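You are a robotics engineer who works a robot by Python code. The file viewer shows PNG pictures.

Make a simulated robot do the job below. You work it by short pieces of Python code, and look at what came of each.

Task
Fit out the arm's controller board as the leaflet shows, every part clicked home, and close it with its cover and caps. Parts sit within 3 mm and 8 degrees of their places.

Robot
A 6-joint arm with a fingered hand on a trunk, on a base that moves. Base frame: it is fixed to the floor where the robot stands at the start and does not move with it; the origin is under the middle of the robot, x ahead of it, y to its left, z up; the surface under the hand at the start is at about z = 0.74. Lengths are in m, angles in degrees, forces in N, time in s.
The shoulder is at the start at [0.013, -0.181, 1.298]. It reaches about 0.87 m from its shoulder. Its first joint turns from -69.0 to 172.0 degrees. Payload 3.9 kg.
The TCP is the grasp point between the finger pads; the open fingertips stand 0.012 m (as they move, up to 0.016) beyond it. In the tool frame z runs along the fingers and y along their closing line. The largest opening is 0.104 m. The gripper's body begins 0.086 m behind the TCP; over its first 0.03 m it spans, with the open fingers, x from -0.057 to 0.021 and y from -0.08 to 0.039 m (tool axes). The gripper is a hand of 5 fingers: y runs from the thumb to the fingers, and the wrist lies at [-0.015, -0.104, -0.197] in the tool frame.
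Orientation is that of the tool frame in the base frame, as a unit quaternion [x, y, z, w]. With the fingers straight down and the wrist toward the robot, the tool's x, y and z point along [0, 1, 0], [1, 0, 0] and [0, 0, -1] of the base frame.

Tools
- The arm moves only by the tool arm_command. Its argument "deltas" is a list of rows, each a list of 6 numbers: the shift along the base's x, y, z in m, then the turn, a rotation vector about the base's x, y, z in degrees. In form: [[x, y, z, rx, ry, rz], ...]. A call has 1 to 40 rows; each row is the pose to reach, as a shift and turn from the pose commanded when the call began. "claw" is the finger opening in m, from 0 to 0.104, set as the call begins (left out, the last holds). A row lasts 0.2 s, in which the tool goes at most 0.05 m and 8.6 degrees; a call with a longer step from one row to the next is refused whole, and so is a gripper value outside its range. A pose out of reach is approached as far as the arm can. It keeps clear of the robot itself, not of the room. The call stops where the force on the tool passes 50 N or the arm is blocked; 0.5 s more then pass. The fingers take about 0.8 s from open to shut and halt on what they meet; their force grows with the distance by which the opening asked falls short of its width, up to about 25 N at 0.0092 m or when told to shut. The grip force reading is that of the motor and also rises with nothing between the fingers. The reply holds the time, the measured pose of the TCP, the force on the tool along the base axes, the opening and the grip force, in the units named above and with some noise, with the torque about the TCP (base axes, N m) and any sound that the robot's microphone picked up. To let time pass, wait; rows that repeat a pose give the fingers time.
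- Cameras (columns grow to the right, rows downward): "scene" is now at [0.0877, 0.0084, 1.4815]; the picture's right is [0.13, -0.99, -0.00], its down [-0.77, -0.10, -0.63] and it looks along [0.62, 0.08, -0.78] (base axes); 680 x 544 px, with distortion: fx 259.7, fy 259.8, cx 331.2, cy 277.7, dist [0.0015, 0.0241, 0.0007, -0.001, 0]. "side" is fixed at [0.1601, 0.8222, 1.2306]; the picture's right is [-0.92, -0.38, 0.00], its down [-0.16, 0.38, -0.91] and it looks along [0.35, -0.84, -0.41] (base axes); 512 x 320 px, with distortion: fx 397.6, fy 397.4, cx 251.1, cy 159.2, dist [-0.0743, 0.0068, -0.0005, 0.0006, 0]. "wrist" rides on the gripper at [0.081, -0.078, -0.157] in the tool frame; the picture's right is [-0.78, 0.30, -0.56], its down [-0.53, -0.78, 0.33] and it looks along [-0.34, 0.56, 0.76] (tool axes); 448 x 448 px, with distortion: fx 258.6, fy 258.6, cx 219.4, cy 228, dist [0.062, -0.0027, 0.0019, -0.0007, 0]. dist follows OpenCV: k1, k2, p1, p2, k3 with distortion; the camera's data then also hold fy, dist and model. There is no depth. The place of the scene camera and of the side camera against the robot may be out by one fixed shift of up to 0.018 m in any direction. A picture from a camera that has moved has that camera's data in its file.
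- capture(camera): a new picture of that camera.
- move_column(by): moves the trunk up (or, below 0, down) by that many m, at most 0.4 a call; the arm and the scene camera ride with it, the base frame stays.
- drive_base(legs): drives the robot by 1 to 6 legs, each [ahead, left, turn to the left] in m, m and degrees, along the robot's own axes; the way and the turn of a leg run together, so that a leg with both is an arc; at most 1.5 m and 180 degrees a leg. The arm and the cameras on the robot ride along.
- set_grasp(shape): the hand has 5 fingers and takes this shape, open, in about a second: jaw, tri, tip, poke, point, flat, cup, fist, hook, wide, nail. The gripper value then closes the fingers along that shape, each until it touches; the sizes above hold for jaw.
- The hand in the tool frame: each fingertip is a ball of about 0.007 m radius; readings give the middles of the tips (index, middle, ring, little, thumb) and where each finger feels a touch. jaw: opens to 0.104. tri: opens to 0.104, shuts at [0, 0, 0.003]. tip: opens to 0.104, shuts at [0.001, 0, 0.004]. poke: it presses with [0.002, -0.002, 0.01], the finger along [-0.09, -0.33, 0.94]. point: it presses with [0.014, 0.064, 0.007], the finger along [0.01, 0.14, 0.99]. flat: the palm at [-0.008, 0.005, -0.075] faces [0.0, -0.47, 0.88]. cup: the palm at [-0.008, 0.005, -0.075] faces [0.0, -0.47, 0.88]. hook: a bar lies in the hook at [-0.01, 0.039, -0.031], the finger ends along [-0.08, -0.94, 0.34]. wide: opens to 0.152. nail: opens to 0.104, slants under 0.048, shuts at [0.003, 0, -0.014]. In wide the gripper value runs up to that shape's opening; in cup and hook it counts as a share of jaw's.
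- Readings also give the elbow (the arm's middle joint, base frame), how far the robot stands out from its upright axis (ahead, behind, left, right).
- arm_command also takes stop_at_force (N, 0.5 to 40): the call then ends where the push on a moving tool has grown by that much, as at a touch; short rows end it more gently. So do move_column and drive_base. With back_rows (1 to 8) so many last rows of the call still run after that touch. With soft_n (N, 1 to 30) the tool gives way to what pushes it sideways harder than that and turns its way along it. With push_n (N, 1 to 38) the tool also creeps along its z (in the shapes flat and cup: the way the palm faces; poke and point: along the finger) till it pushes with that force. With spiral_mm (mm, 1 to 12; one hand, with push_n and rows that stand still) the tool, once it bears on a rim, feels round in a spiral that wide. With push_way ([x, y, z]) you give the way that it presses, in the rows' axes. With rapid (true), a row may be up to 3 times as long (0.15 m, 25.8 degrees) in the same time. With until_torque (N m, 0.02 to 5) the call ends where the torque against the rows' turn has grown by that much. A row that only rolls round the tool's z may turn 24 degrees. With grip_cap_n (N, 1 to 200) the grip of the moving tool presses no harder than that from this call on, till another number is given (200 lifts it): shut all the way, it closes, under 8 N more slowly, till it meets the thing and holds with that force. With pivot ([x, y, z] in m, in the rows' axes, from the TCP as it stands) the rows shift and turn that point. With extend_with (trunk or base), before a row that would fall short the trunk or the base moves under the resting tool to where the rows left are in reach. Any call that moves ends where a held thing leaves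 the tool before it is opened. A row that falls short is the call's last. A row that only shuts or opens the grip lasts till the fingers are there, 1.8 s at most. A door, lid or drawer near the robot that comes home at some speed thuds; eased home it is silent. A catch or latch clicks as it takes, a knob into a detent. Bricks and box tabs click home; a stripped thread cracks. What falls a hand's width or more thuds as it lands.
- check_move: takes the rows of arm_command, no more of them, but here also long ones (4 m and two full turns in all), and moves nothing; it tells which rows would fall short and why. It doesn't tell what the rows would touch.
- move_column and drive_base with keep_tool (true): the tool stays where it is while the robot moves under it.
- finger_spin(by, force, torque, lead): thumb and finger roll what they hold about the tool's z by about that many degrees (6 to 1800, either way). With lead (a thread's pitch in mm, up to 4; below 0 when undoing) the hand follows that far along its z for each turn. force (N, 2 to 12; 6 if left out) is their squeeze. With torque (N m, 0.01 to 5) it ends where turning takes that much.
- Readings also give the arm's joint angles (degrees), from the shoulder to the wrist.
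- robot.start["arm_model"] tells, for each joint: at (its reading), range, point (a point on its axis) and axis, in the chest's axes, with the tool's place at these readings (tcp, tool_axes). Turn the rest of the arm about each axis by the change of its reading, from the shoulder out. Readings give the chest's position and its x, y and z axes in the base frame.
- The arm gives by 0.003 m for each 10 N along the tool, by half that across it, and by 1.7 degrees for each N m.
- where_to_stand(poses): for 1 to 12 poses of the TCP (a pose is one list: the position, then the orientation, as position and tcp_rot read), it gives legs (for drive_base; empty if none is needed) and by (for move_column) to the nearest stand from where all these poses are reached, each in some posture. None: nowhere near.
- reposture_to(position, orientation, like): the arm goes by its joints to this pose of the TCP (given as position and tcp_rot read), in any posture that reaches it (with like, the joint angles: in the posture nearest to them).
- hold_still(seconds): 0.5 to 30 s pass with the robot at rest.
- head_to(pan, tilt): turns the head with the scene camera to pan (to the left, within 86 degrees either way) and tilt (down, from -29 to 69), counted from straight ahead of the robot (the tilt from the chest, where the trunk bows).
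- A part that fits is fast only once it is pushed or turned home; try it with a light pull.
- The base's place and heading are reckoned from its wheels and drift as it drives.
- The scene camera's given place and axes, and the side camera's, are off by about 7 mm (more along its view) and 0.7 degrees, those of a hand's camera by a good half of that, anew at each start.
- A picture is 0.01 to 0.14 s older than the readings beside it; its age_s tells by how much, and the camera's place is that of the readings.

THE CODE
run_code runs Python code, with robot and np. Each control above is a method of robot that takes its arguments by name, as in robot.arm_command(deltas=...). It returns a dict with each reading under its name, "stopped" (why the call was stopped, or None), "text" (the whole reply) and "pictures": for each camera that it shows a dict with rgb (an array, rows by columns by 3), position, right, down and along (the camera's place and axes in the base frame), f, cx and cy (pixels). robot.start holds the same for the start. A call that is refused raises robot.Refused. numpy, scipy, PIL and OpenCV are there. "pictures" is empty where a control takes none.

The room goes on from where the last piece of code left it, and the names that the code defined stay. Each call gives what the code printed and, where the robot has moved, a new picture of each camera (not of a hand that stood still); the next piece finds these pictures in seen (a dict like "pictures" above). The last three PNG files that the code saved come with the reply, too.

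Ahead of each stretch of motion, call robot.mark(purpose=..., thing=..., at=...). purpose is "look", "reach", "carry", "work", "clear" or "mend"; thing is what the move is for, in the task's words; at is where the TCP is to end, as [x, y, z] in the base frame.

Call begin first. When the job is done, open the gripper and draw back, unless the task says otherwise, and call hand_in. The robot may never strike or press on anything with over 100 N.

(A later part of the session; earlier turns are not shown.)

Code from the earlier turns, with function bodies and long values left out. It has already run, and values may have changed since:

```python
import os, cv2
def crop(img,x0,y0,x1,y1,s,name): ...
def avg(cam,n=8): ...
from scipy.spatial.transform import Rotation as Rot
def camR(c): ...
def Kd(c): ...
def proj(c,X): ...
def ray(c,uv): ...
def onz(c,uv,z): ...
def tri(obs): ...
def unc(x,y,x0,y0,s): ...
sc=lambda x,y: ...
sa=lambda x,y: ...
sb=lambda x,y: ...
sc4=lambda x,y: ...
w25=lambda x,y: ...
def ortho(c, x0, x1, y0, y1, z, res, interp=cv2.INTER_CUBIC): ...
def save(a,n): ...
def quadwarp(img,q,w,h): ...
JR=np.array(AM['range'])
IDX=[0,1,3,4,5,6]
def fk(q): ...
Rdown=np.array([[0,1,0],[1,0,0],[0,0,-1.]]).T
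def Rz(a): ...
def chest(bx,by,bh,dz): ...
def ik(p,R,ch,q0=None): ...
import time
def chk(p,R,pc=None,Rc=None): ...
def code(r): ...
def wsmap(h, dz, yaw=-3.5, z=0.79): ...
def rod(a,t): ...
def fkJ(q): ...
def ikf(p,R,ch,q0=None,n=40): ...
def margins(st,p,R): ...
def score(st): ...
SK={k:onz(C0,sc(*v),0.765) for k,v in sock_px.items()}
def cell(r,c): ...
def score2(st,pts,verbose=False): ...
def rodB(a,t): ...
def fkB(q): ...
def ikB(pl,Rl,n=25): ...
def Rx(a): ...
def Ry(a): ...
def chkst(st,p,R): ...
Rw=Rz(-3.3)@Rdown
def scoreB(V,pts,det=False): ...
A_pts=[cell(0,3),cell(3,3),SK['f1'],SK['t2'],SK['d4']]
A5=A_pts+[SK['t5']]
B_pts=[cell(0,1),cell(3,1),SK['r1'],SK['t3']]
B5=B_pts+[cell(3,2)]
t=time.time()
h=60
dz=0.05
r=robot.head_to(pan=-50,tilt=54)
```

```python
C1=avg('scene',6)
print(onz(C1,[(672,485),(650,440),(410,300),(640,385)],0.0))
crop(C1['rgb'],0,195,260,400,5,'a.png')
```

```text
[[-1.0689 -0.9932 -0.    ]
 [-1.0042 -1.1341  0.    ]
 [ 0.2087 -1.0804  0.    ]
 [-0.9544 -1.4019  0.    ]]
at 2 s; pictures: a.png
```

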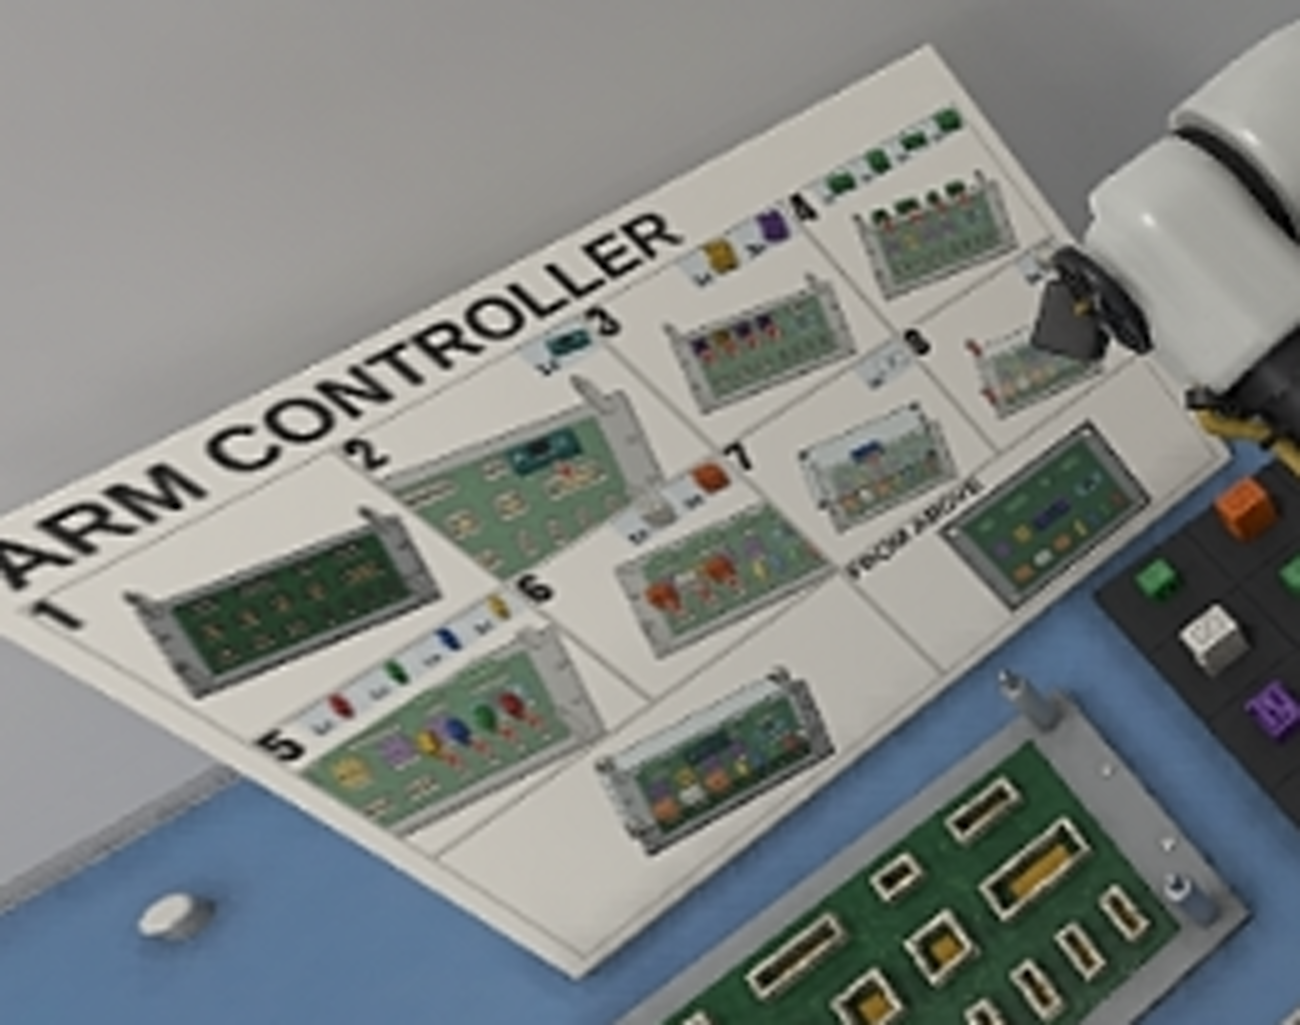

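```python
LAST={}
def upd(r,show=True):
    global LAST
    LAST=r
    if show: print({k:r.get(k) for k in ('t','stopped','position','tcp_rot','force','finger_gap','gripper_force')}, *[l for l in r['text'].split('\n') if not any(l.startswith(s) for s in ('t:','position','tcp_rot','force:','wrist_torque','finger_gap','gripper_force','shape','fingertips','joint angles','elbow','trunk travel','robot x','stands out','chest','head pan'))])
    return r
def arcleg(cur,goal):
    d=Rz(-cur[2])[:2,:2]@(np.array(goal[:2])-cur[:2]); th=np.radians(goal[2]-cur[2])
    if abs(th)<1e-3: return [float(d[0]),float(d[1]),float(goal[2]-cur[2])]
    M=np.array([[np.sin(th),-(1-np.cos(th))],[1-np.cos(th),np.sin(th)]])/th
    v=np.linalg.solve(M,d); return [float(v[0]),float(v[1]),float(np.degrees(th))]
STA=np.array([-0.115,-0.26,60.]); STB=np.array([-0.105,-0.17,60.])
robot.mark(purpose='reach',thing='controller module (step 2)',at=[0.397,-0.305,0.765])
r=upd(robot.move_column(by=0.05))
leg=arcleg(np.array(r['robot x, y, heading']),STA); print(leg)
r=upd(robot.drive_base(legs=[leg]))
r=upd(robot.set_grasp(shape='tip')); print(r['text'])
```

```text
{'t': 2.9, 'stopped': None, 'position': [0.4904, -0.2654, 0.9871], 'tcp_rot': [0.707, 0.707, 0.0, -0.001], 'force': [-0.3, -0.5, -0.1], 'finger_gap': 0.1037, 'gripper_force': 0.1}
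[-0.24019164601497, -0.17474981865583059, 59.99999999999999]
{'t': 6.1, 'stopped': None, 'position': [0.3678, 0.0177, 0.9883], 'tcp_rot': [0.274, 0.962, 0.0, 0.0], 'force': [0.3, 0.4, 0.9], 'finger_gap': 0.1037, 'gripper_force': 0.1}
{'t': 7.0, 'stopped': None, 'position': [0.3684, 0.0181, 0.9884], 'tcp_rot': [0.274, 0.962, 0.0, 0.0], 'force': [0.8, -0.4, 0.0], 'finger_gap': 0.1033, 'gripper_force': 0.0}
t: 7.0
position: [0.3684, 0.0181, 0.9884]
tcp_rot: [0.274, 0.962, 0.0, 0.0]
force: [0.8, -0.4, 0.0]
wrist_torque: [-0.01, -0.02, -0.01]
finger_gap: 0.1033
gripper_force: 0.0
shape: tip
fingertips: [[0.0002, 0.0587, 0.0027], [-0.0092, -0.0031, -0.0458], [-0.0246, -0.0074, -0.0519], [-0.0373, -0.0097, -0.0554], [0.0003, -0.0593, 0.002]]
joint angles: [14.1, 8.0, 0.0, 111.3, 7.3, -88.2, 2.9]
elbow: [0.1402, -0.278, 1.035]
trunk travel left (down, up): [-0.449, 0.008]
robot x, y, heading: [-0.114, -0.2616, 58.2]
stands out: [0.558, 0.314, 0.284, 0.328]
chest position: [-0.1292, -0.2857, 1.3457]
chest axes: [[0.5282, 0.8491, -0.001], [-0.8491, 0.5282, 0.0024], [0.0026, -0.0004, 1.0]]
head pan, tilt: [-50.0, 54.1]
at 7 s; pictures: scene, wrist, side
```

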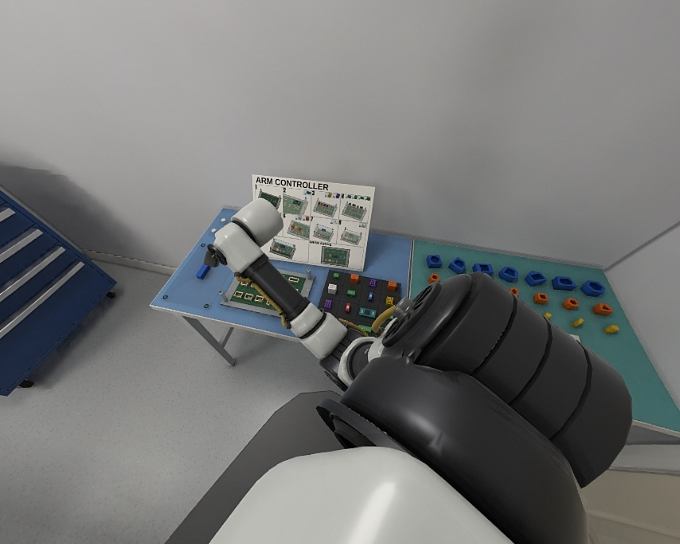

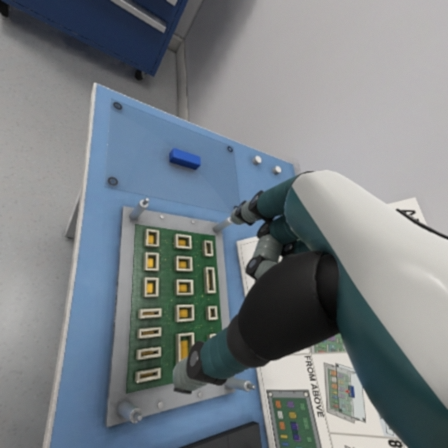

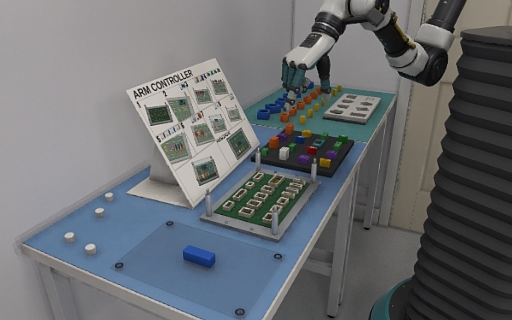

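```python
from scipy.spatial.transform import Slerp
SN=[]
def snap(n=10,tag=''):
    L=[];Ps=[];Ms=[]
    for i in range(n):
        p=robot.capture(camera='wrist')['pictures']['wrist']; L.append(p['rgb'].astype(np.float32)); Ps.append(p['position']); Ms.append([p['right'],p['down'],p['along']])
    q=dict(p); q['f32']=np.mean(L,0); q['rgb']=np.clip(q['f32']+0.5,0,255).astype(np.uint8)
    q['position']=np.mean(Ps,0); M=np.mean(Ms,0); q['right'],q['down'],q['along']=M
    q['psd']=np.std(Ps,0); q['tcp']=np.array(LAST['position']); q['quat']=np.array(LAST['tcp_rot']); q['tips']=np.array(LAST['fingertips']); q['tag']=tag; q['base']=np.array(LAST['robot x, y, heading'])
    SN.append(q); return q
def cur():
    return np.array(LAST['position']),Rot.from_quat(LAST['tcp_rot']).as_matrix()
def rows_for(wps,vmax=0.035,wmax=7.0,start=None,smooth=True):
    # wps: list of (p,R); corners are rounded, speed eased
    pc,Rc=cur() if start is None else start
    P=[pc]+[np.array(w[0],float) for w in wps]; RR=Rot.from_matrix([Rc]+[w[1] for w in wps])
    seg=[max(np.linalg.norm(P[i+1]-P[i])/vmax,np.degrees((RR[i+1]*RR[i].inv()).magnitude())/wmax,1e-3) for i in range(len(wps))]
    S=np.r_[0,np.cumsum(seg)]; n=max(2,int(np.ceil(S[-1]*1.25))+1)
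    u=np.linspace(0,1,n+1)[1:]; e=0.6*u+0.4*(u*u*(3-2*u)); s=np.clip(e*S[-1],0,S[-1])
    pp=np.stack([np.interp(s,S,[p[k] for p in P]) for k in range(3)],1); rr=Slerp(S,RR)(s)
    return [list(map(float,pp[i]-pc))+list(map(float,np.degrees((rr[i]*RR[0].inv()).as_rotvec()))) for i in range(n)]
def go(wps,claw=None,vmax=0.035,check=True,show=True,start=None,**kw):
    rows=rows_for(wps,vmax,start=start)
    if check:
        c=robot.check_move(deltas=rows)['text']
        if not c.startswith('every'): print('CHECK:',c); raise RuntimeError('reach')
    if claw is not None: kw['claw']=float(claw)
    return upd(robot.arm_command(deltas=rows,**kw),show)
s=snap(16,'A0'); print(s['psd'],s['position'])
crop(s['rgb'],80,80,320,448,3,'a.png')
r=go([([0.395,-0.03,0.905],Rz(15)@Rdown)],claw=0.05)
s=snap(16,'A1'); print(r['text'])
crop(s['rgb'],0,0,448,448,2.5,'b.png')
```

```text
[0. 0. 0.] [ 0.2588 -0.0051  1.1458]
{'t': 10.0, 'stopped': None, 'position': [0.394, -0.0295, 0.9076], 'tcp_rot': [0.61, 0.793, 0.003, 0.0], 'force': [-0.1, 0.1, 0.2], 'finger_gap': 0.0486, 'gripper_force': 0.2} joints allow a turn about the tool's z of: [80.0, -150.0]
t: 10.0
position: [0.394, -0.0295, 0.9076]
tcp_rot: [0.61, 0.793, 0.003, 0.0]
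force: [-0.1, 0.1, 0.2]
wrist_torque: [0.01, -0.04, 0.03]
finger_gap: 0.0486
gripper_force: 0.2
shape: tip
fingertips: [[-0.0003, 0.0315, 0.0039], [-0.0084, -0.0031, -0.0478], [-0.0254, -0.0079, -0.0551], [-0.0368, -0.0085, -0.0607], [-0.0001, -0.0325, 0.0034]]
joint angles: [7.8, 2.0, 0.0, 98.6, -23.2, -78.7, 42.5]
elbow: [0.0933, -0.2879, 1.0242]
joints allow a turn about the tool's z of: [80.0, -150.0]
trunk travel left (down, up): [-0.449, 0.008]
robot x, y, heading: [-0.114, -0.2616, 58.2]
stands out: [0.51, 0.314, 0.284, 0.372]
chest position: [-0.1295, -0.2857, 1.3457]
chest axes: [[0.5282, 0.8491, -0.0009], [-0.8491, 0.5282, 0.0022], [0.0023, -0.0004, 1.0]]
head pan, tilt: [-50.0, 54.1]
at 10 s; pictures: scene, wrist, side, a.png, b.png
```

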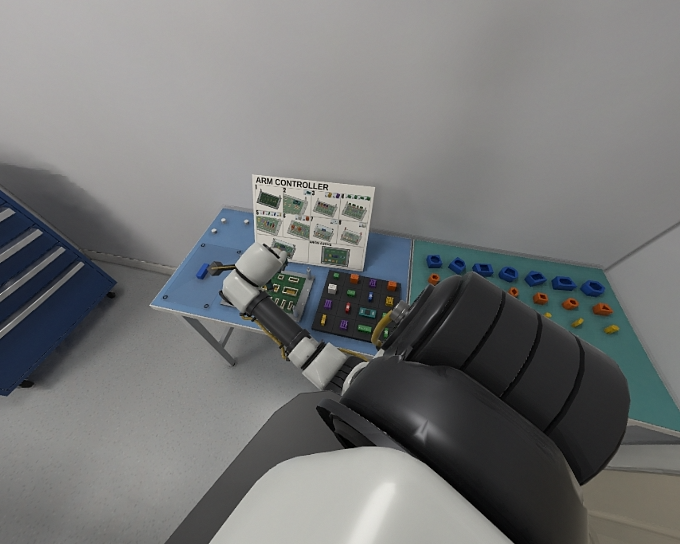

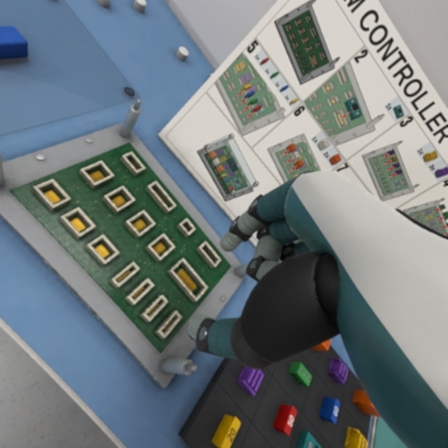

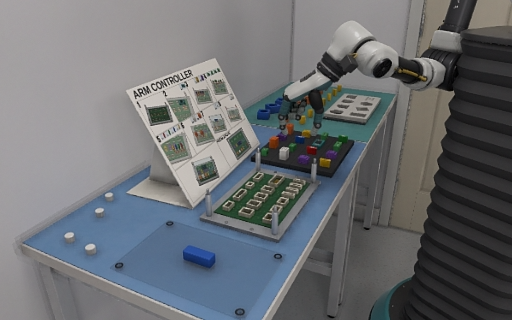

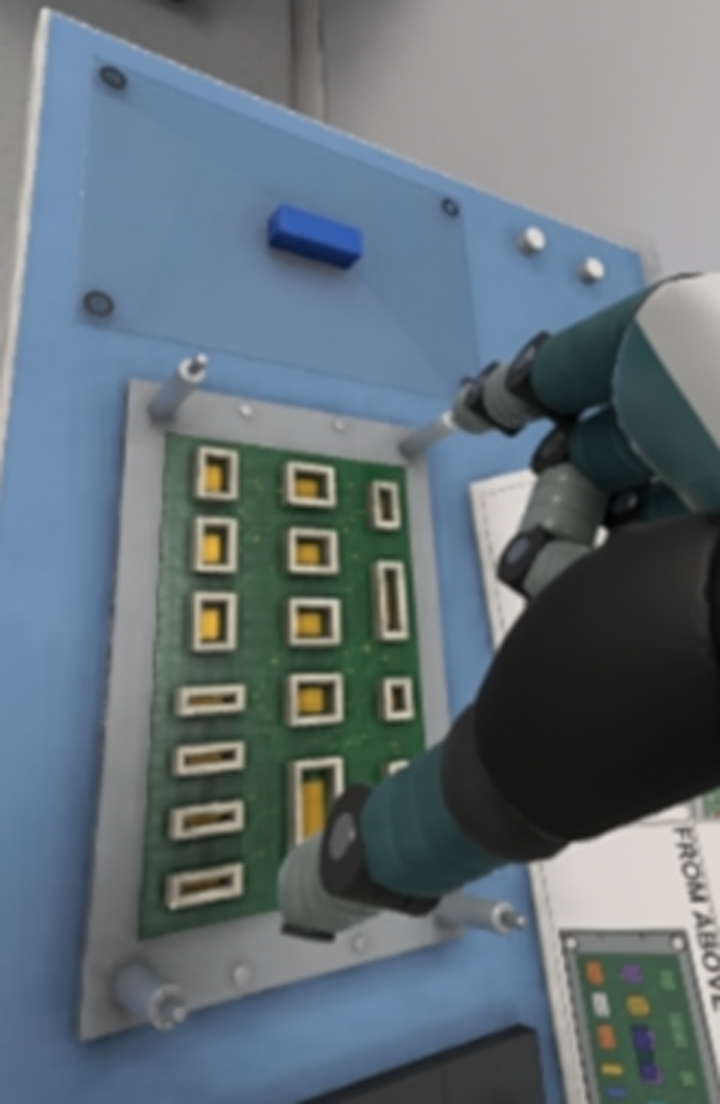

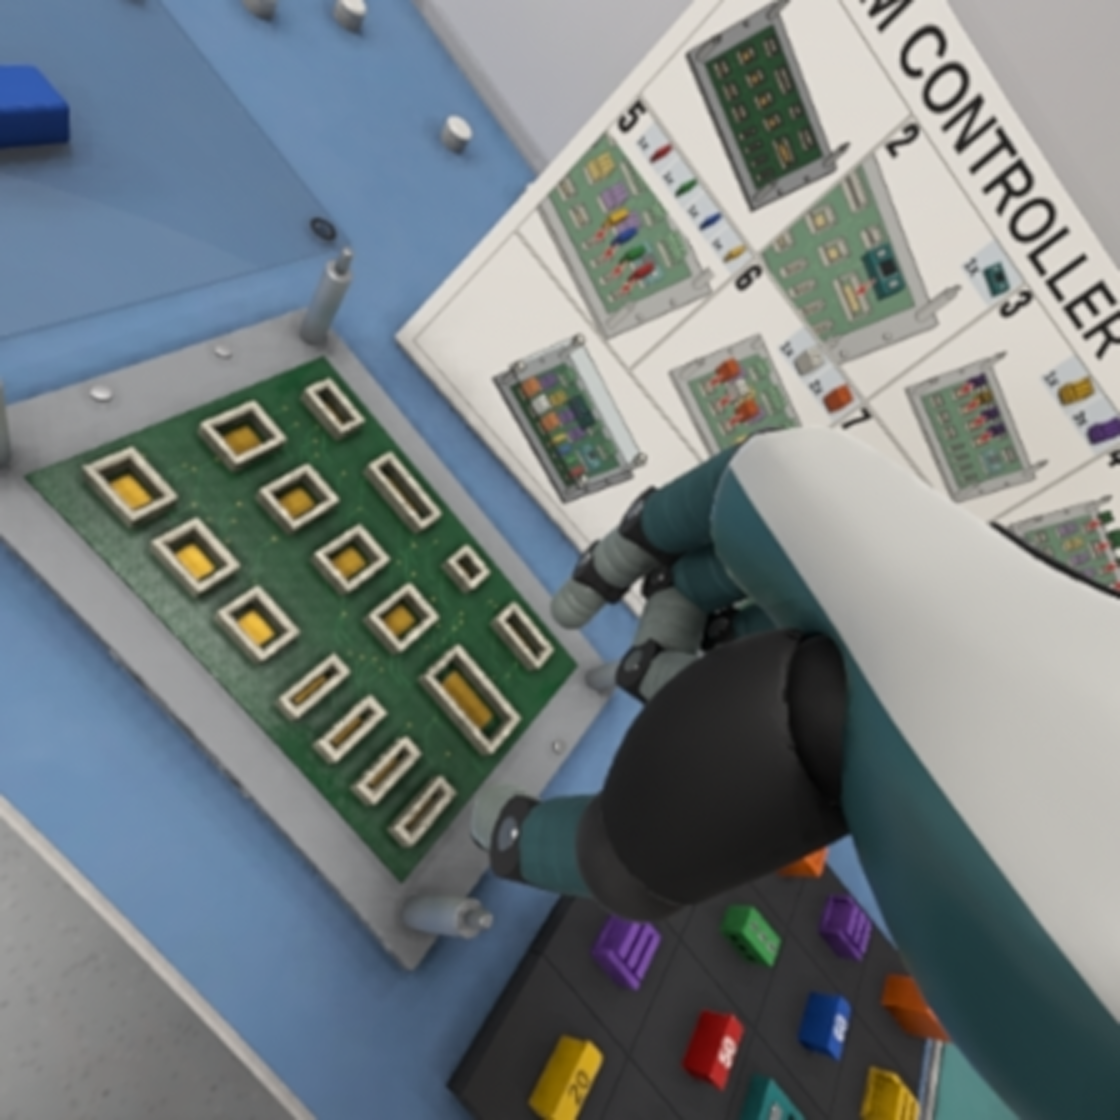

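```python
s=SN[1]
def rotcrop(img,cx,cy,ang,w,h,sc_):
    M=cv2.getRotationMatrix2D((cx,cy),ang,sc_); M[:,2]+=np.array([w/2-cx,h/2-cy])
    return cv2.warpAffine(img,M,(w,h),flags=cv2.INTER_LANCZOS4)
def sharp(a,s=4,k=0.8):
    b=cv2.GaussianBlur(a.astype(np.float32),(0,0),s); return np.clip(a*(1+k)-b*k,0,255).astype(np.uint8)
save(sharp(rotcrop(s['rgb'],310,105,55,1300,1000,6),6),'a.png')
save(ortho(s,0.33,0.55,-0.1,0.21,0.765,0.00025),'b.png')
save(ortho(SN[0],0.33,0.55,-0.1,0.21,0.765,0.00025),'c.png')
```

```text
at 10 s; pictures: a.png, b.png, c.png
```

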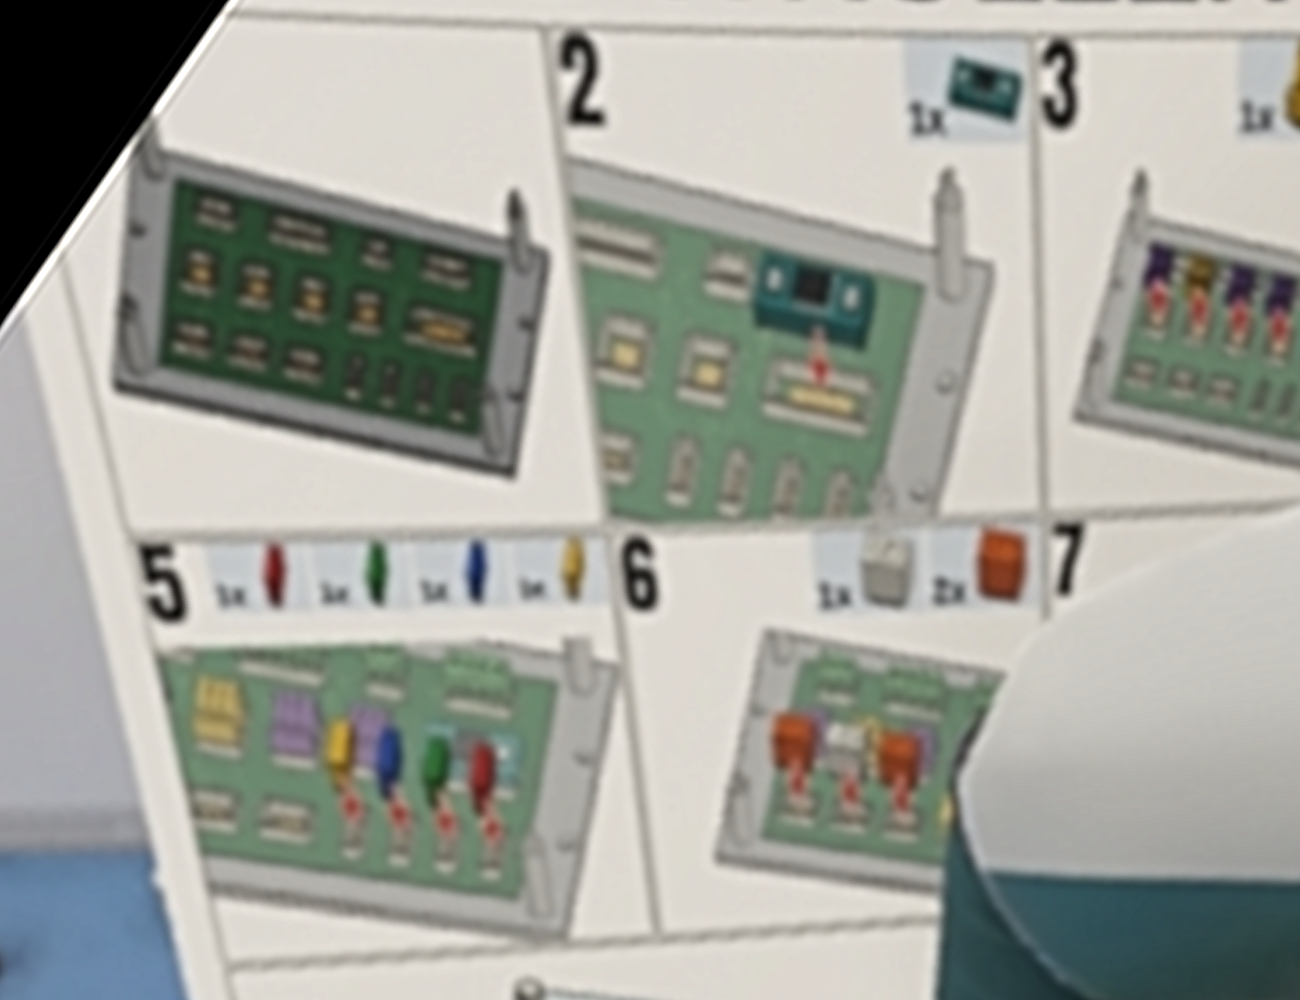

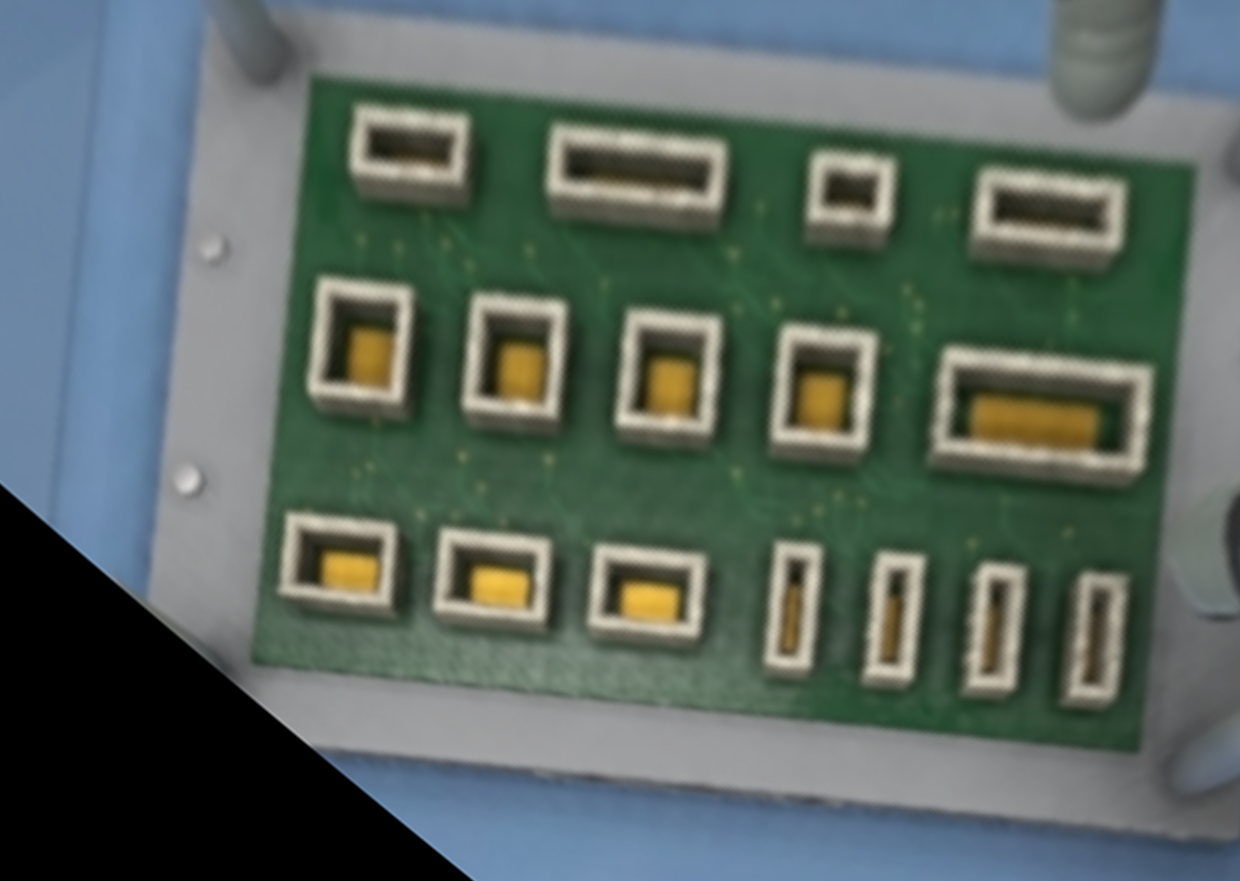

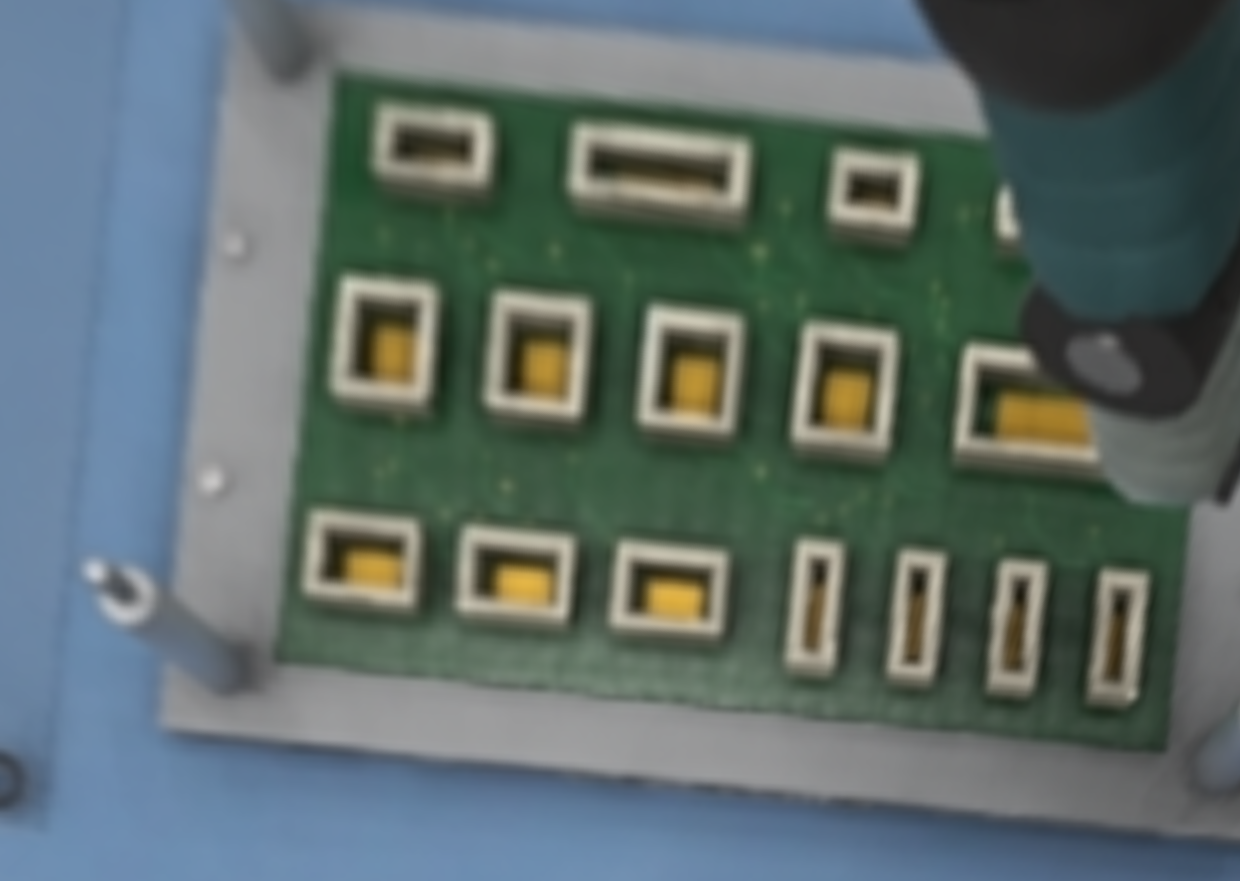

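```python
Rw=Rz(-5.5)@Rdown
r=go([([0.39,-0.125,0.87],Rw)],claw=0.05)
s=snap(16,'A2'); crop(s['rgb'],0,0,448,448,2.5,'a.png')
r=go([([0.385,-0.235,0.845],Rw)])
s=snap(16,'A3'); crop(s['rgb'],0,0,448,448,2.5,'b.png'); print(r['text'])
```

```text
{'t': 11.6, 'stopped': None, 'position': [0.39, -0.1251, 0.8685], 'tcp_rot': [0.741, 0.672, -0.004, -0.001], 'force': [-1.0, -0.3, -0.4], 'finger_gap': 0.0486, 'gripper_force': 0.1} joints allow a turn about the tool's z of: [60.0, -170.0]
{'t': 13.9, 'stopped': None, 'position': [0.3824, -0.2341, 0.8456], 'tcp_rot': [0.74, 0.673, 0.0, 0.001], 'force': [-0.3, 0.2, 0.0], 'finger_gap': 0.0486, 'gripper_force': 0.0} joints allow a turn about the tool's z of: [60.0, -90.0]
t: 13.9
position: [0.3824, -0.2341, 0.8456]
tcp_rot: [0.74, 0.673, 0.0, 0.001]
force: [-0.3, 0.2, 0.0]
wrist_torque: [0.0, 0.0, 0.02]
finger_gap: 0.0486
gripper_force: 0.0
shape: tip
fingertips: [[-0.0003, 0.0315, 0.0039], [-0.0084, -0.0031, -0.0478], [-0.0254, -0.0079, -0.0551], [-0.0368, -0.0085, -0.0607], [-0.0001, -0.0325, 0.0034]]
joint angles: [-23.1, 21.7, 0.0, 111.5, -16.3, -76.5, 76.7]
elbow: [0.0971, -0.49, 1.0519]
joints allow a turn about the tool's z of: [60.0, -90.0]
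trunk travel left (down, up): [-0.449, 0.008]
robot x, y, heading: [-0.114, -0.2616, 58.2]
stands out: [0.322, 0.314, 0.284, 0.463]
chest position: [-0.1296, -0.2878, 1.3447]
chest axes: [[0.5282, 0.8491, 0.0004], [-0.8491, 0.5282, 0.003], [0.0023, -0.0019, 1.0]]
head pan, tilt: [-50.0, 54.1]
at 14 s; pictures: scene, wrist, side, a.png, b.png
```

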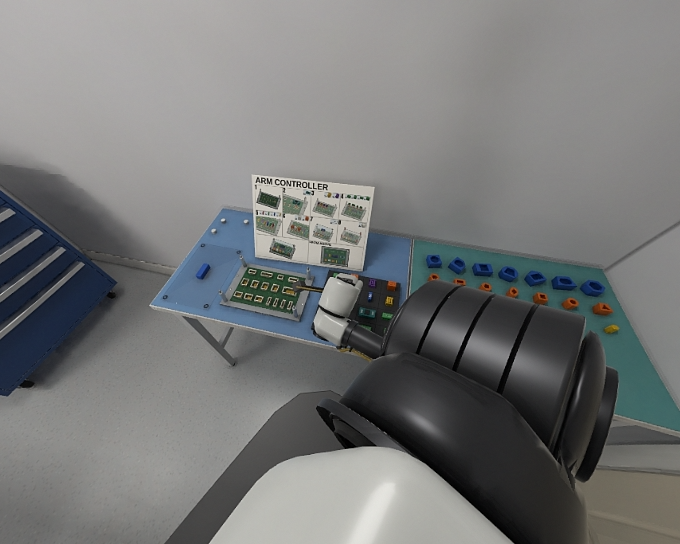

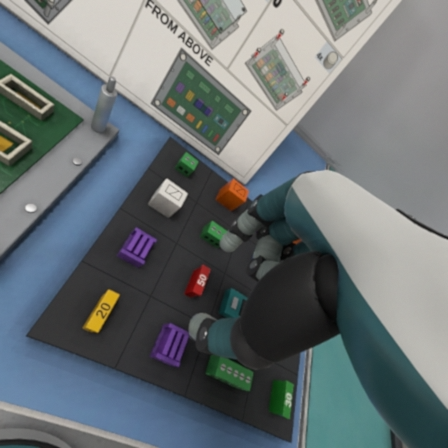

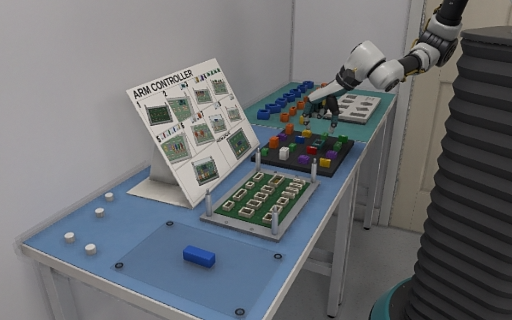

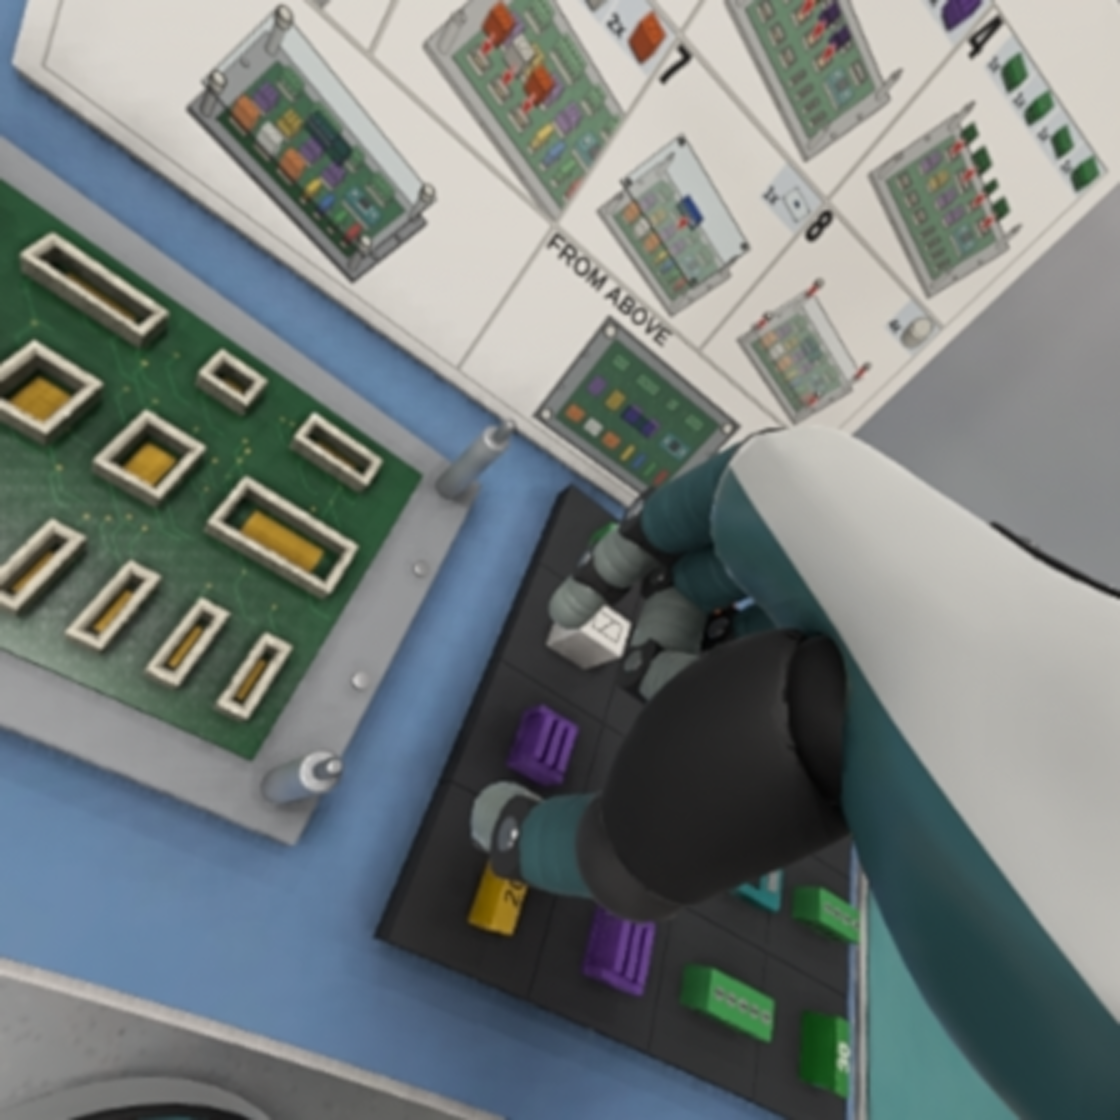

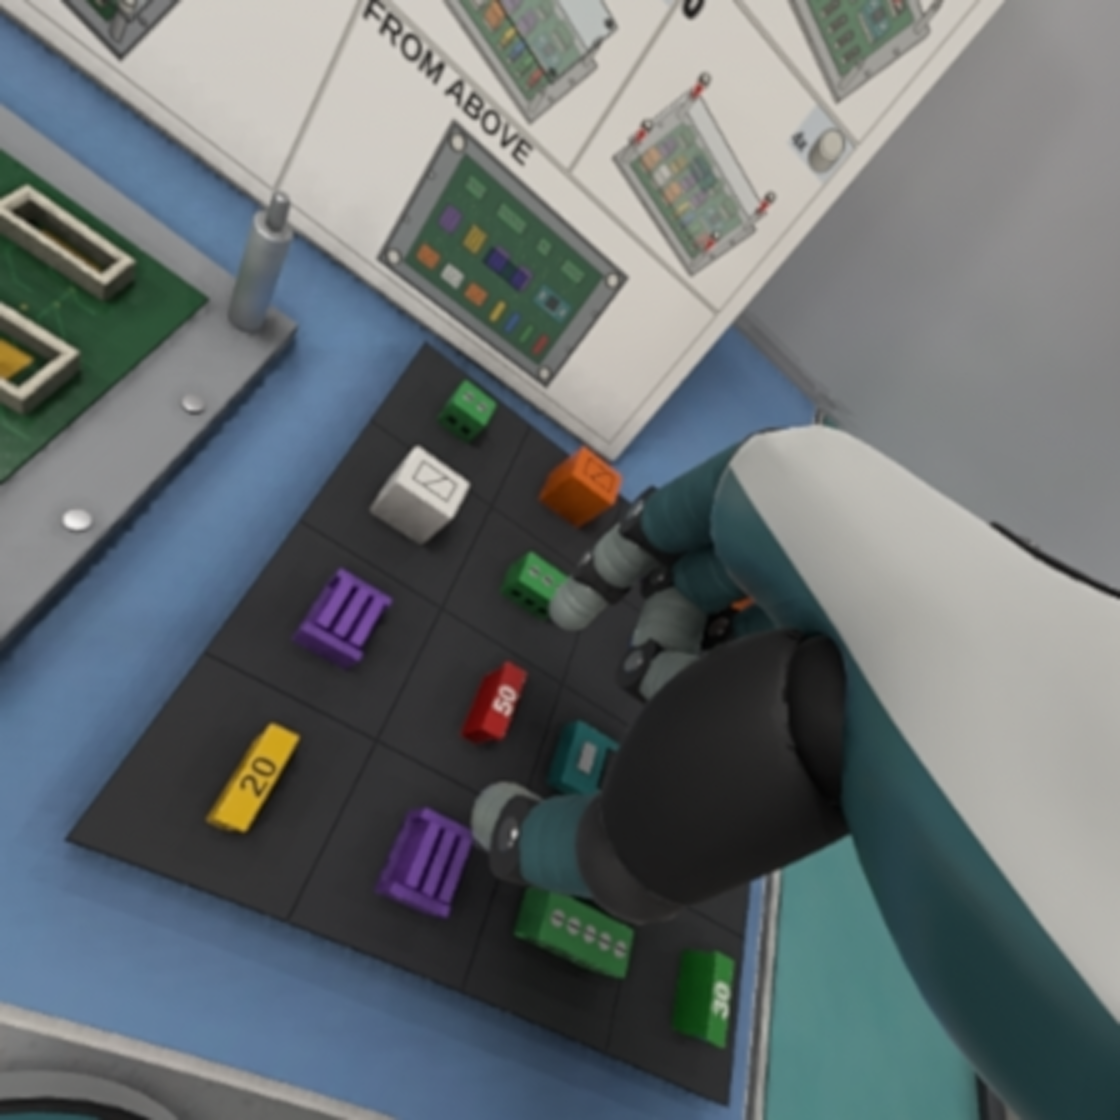

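```python
print(os.cpu_count())
# nominal mount (tool frame) from camera data and readings
Ms=[];ts=[]
for s in SN:
    Rt=Rot.from_quat(s['quat']).as_matrix(); Ms.append(Rt.T@camR(s).T); ts.append(Rt.T@(s['position']-s['tcp']))
    print(ts[-1],np.degrees(Rot.from_matrix(Ms[-1]).as_rotvec()))
MN=Rot.from_matrix(Ms).mean().as_matrix(); TN=np.mean(ts,0)
# rough leaflet plane
w3=lambda x,y:unc(x,y,80,80,3)
L={'BL':[(0,w3(470,482)),(1,w25(397,338)),(2,w25(14,62))],
   'fa1':[(0,w3(569,944)),(2,w25(546,413)),(3,w25(394,256))],
   'fa2':[(0,w3(678,943)),(2,w25(611,331)),(3,w25(458,142))],
   'n3':[(1,w25(1040,463)),(2,w25(893,76))],
   'fa3':[(2,w25(726,426)),(3,w25(613,280))],
   'cap8':[(2,w25(920,330)),(3,w25(827,150))],
   'pic':[(1,w25(567,501)),(2,w25(356,281)),(3,w25(121,58))]}
LP=[]
for k,o in L.items():
    X,e=tri([(SN[i],uv) for i,uv in o]); print(k,X,e); LP.append(X)
LP=np.array(LP); c0=LP.mean(0); n=np.linalg.svd(LP-c0)[2][2]; n*=-np.sign(n[0]); print(n,(LP-c0)@n)
lu=np.cross([0,0,1],n); lu/=np.linalg.norm(lu); lv=np.cross(n,lu); print(lu,lv)
def planeimg(c,o,u,v,ur,vr,res,key='f32'):
    U,V=np.meshgrid(np.arange(ur[0],ur[1],res),np.arange(vr[1],vr[0],-res))
    X=o+U[...,None]*u+V[...,None]*v; uv=proj(c,X).astype(np.float32)
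    ok=((X-c['position'])@np.array(c['along'])>0.05)&(uv>2).all(-1)&(uv<445).all(-1)
    return cv2.remap(c[key],uv[...,0],uv[...,1],cv2.INTER_CUBIC)*ok[...,None],X,uv
ims=[planeimg(s,c0,lu,lv,(-0.25,0.25),(-0.1,0.25),0.0008)[0] for s in SN]
save(np.clip(np.vstack([np.hstack(ims[:2]),np.hstack(ims[2:])]),0,255).astype(np.uint8),'a.png')
```

```text
2
[ 0.0809 -0.0775 -0.1574] [-38.5582  38.2833 143.862 ]
[ 0.0824 -0.0771 -0.1558] [-38.6517  38.27   143.6872]
[ 0.0816 -0.0792 -0.1582] [-38.615   38.6035 143.5509]
[ 0.0807 -0.0775 -0.156 ] [-38.54    38.5576 143.5913]
BL [0.5772 0.1172 0.7698] [array([-0.6, -1. ]), array([1.3, 0.4]), array([0.6, 0.6])]
fa1 [ 0.5795 -0.139   0.7777] [array([-0.9, -3.3]), array([2.1, 2.2]), array([ 0.7, -0.8])]
fa2 [ 0.6096 -0.1406  0.8241] [array([-1.8, -3.2]), array([1.8, 1.6]), array([ 1.6, -1. ])]
n3 [ 0.6826 -0.1702  0.957 ] [array([-0.,  0.]), array([ 0., -0.])]
fa3 [ 0.6182 -0.233   0.8155] [array([-0.4,  0.3]), array([ 0.4, -0.4])]
cap8 [ 0.6617 -0.278   0.9055] [array([-1.1,  0.6]), array([ 1.2, -0.9])]
pic [ 0.5888 -0.0199  0.7681] [array([-0.7,  0.3]), array([-0.2,  0.7]), array([ 1.1, -1.7])]
[-0.8854 -0.025   0.4642] [ 0.0006  0.0086  0.0036  0.0014 -0.0058 -0.0014 -0.007 ]
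[ 0.0282 -0.9996  0.    ] [0.464  0.0131 0.8857]
at 14 s; pictures: a.png
```

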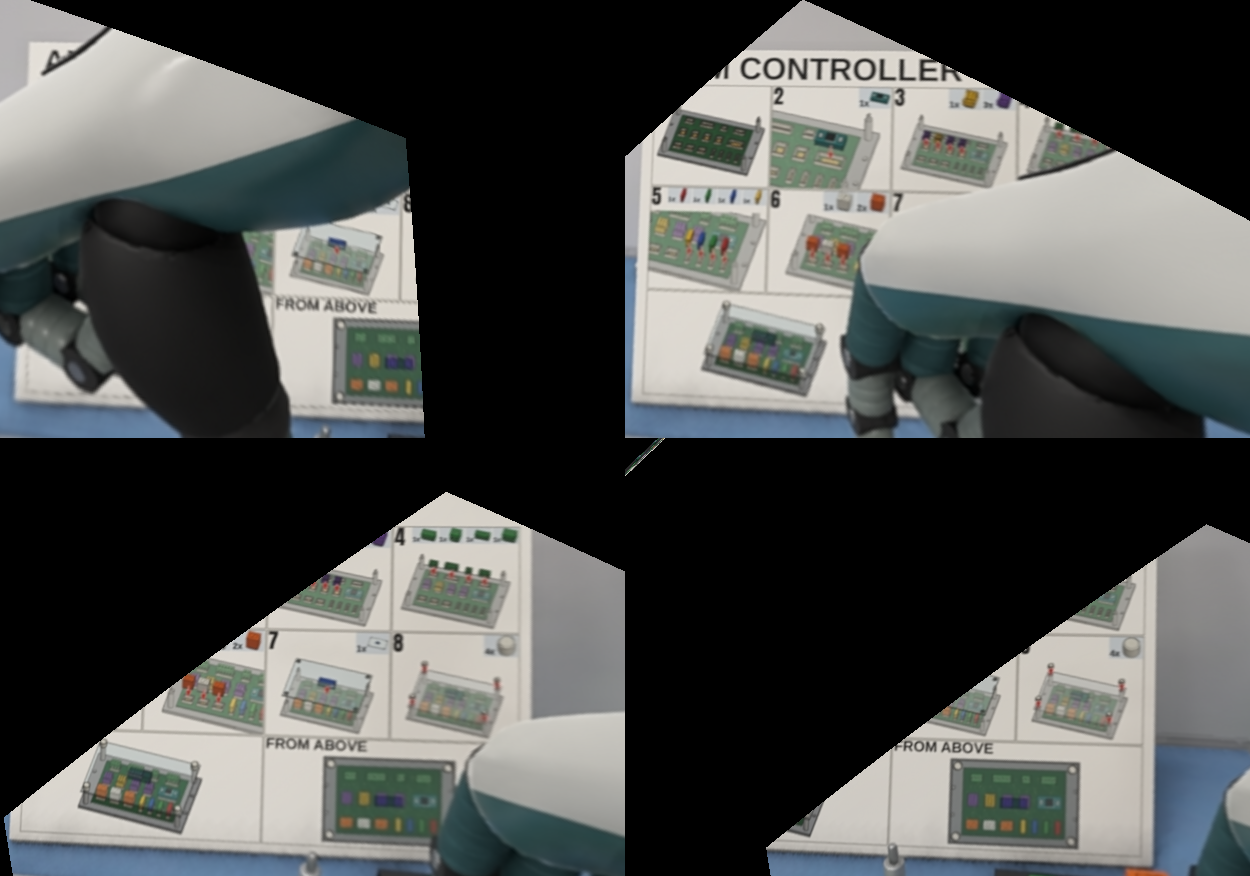

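```python
def mount(r,pic=None):
    c=r['pictures']['wrist'] if pic is None else pic; Rt=Rot.from_quat(r['tcp_rot']).as_matrix()
    return Rt.T@(c['position']-np.array(r['position'])),np.degrees(Rot.from_matrix(Rt.T@camR(c).T).as_rotvec())
print(mount(robot.start)); print(mount(LAST)); print(mount(LAST,SN[-1])); print(LAST['pictures']['wrist']['position'],SN[-1]['position'],seen['wrist']['position'])
print(open('now.json').read()[:1500]); print(os.listdir('pics')[:20])
```

```text
(array([ 0.0812, -0.0778, -0.1571]), array([-38.6739,  38.5342, 143.5963]))
Traceback (most recent call last):
  File "code24", line 5, in <module>
    print(mount(robot.start)); print(mount(LAST)); print(mount(LAST,SN[-1])); print(LAST['pictures']['wrist']['position'],SN[-1]['position'],seen['wrist']['position'])
                                     ~~~~~^^^^^^
  File "code24", line 3, in mount
    c=r['pictures']['wrist'] if pic is None else pic; Rt=Rot.from_quat(r['tcp_rot']).as_matrix()
      ~~~~~~~~~~~~~^^^^^^^^^
KeyError: 'wrist'
at 14 s; pictures: none, as the robot has not moved
```

```python
print(mount(LAST,SN[-1])); print(SN[-1]['position'],seen['wrist']['position'],seen['wrist']['age_s'],SN[-1]['age_s'])
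for i in range(3):
    r=robot.hold_still(seconds=0.5) if i==0 else r
    p=robot.capture(camera='wrist')['pictures']['wrist']; print(r['position'],r['tcp_rot'],p['position'],p['along'],mount(r,p))
upd(r); print(r['text'])
```

```text
(array([ 0.0807, -0.0775, -0.156 ]), array([-38.54  ,  38.5576, 143.5913]))
[ 0.3127 -0.1462  1.0014] [ 0.3127 -0.1462  1.0014] 0.022 0.022
[0.3823, -0.2342, 0.8455] [0.74, 0.672, 0.0, 0.001] [ 0.3127 -0.1462  1.0013] [ 0.5233 -0.3856 -0.7599] (array([ 0.0807, -0.0775, -0.156 ]), array([-38.5182,  38.5559, 143.5165]))
[0.3823, -0.2342, 0.8455] [0.74, 0.672, 0.0, 0.001] [ 0.3127 -0.1462  1.0013] [ 0.5233 -0.3856 -0.7599] (array([ 0.0807, -0.0775, -0.156 ]), array([-38.5182,  38.5559, 143.5165]))
[0.3823, -0.2342, 0.8455] [0.74, 0.672, 0.0, 0.001] [ 0.3127 -0.1462  1.0013] [ 0.5233 -0.3856 -0.7599] (array([ 0.0807, -0.0775, -0.156 ]), array([-38.5182,  38.5559, 143.5165]))
{'t': 14.4, 'stopped': None, 'position': [0.3823, -0.2342, 0.8455], 'tcp_rot': [0.74, 0.672, 0.0, 0.001], 'force': [0.0, 0.5, -0.5], 'finger_gap': 0.0486, 'gripper_force': 0.0} mean force: [0.0, 0.12, -0.01]
t: 14.4
position: [0.3823, -0.2342, 0.8455]
tcp_rot: [0.74, 0.672, 0.0, 0.001]
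force: [0.0, 0.5, -0.5]
mean force: [0.0, 0.12, -0.01]
wrist_torque: [-0.02, -0.01, 0.04]
finger_gap: 0.0486
gripper_force: 0.0
shape: tip
fingertips: [[-0.0003, 0.0315, 0.0039], [-0.0084, -0.0031, -0.0478], [-0.0254, -0.0079, -0.0551], [-0.0368, -0.0085, -0.0607], [-0.0001, -0.0325, 0.0034]]
joint angles: [-23.1, 21.7, 0.0, 111.4, -16.3, -76.5, 76.7]
elbow: [0.0971, -0.49, 1.0519]
trunk travel left (down, up): [-0.449, 0.008]
robot x, y, heading: [-0.114, -0.2616, 58.2]
stands out: [0.322, 0.314, 0.284, 0.463]
chest position: [-0.1296, -0.2877, 1.3447]
chest axes: [[0.5282, 0.8491, 0.0003], [-0.8491, 0.5282, 0.0029], [0.0023, -0.0018, 1.0]]
head pan, tilt: [-50.0, 54.1]
at 14 s; pictures: scene, wrist, side
```

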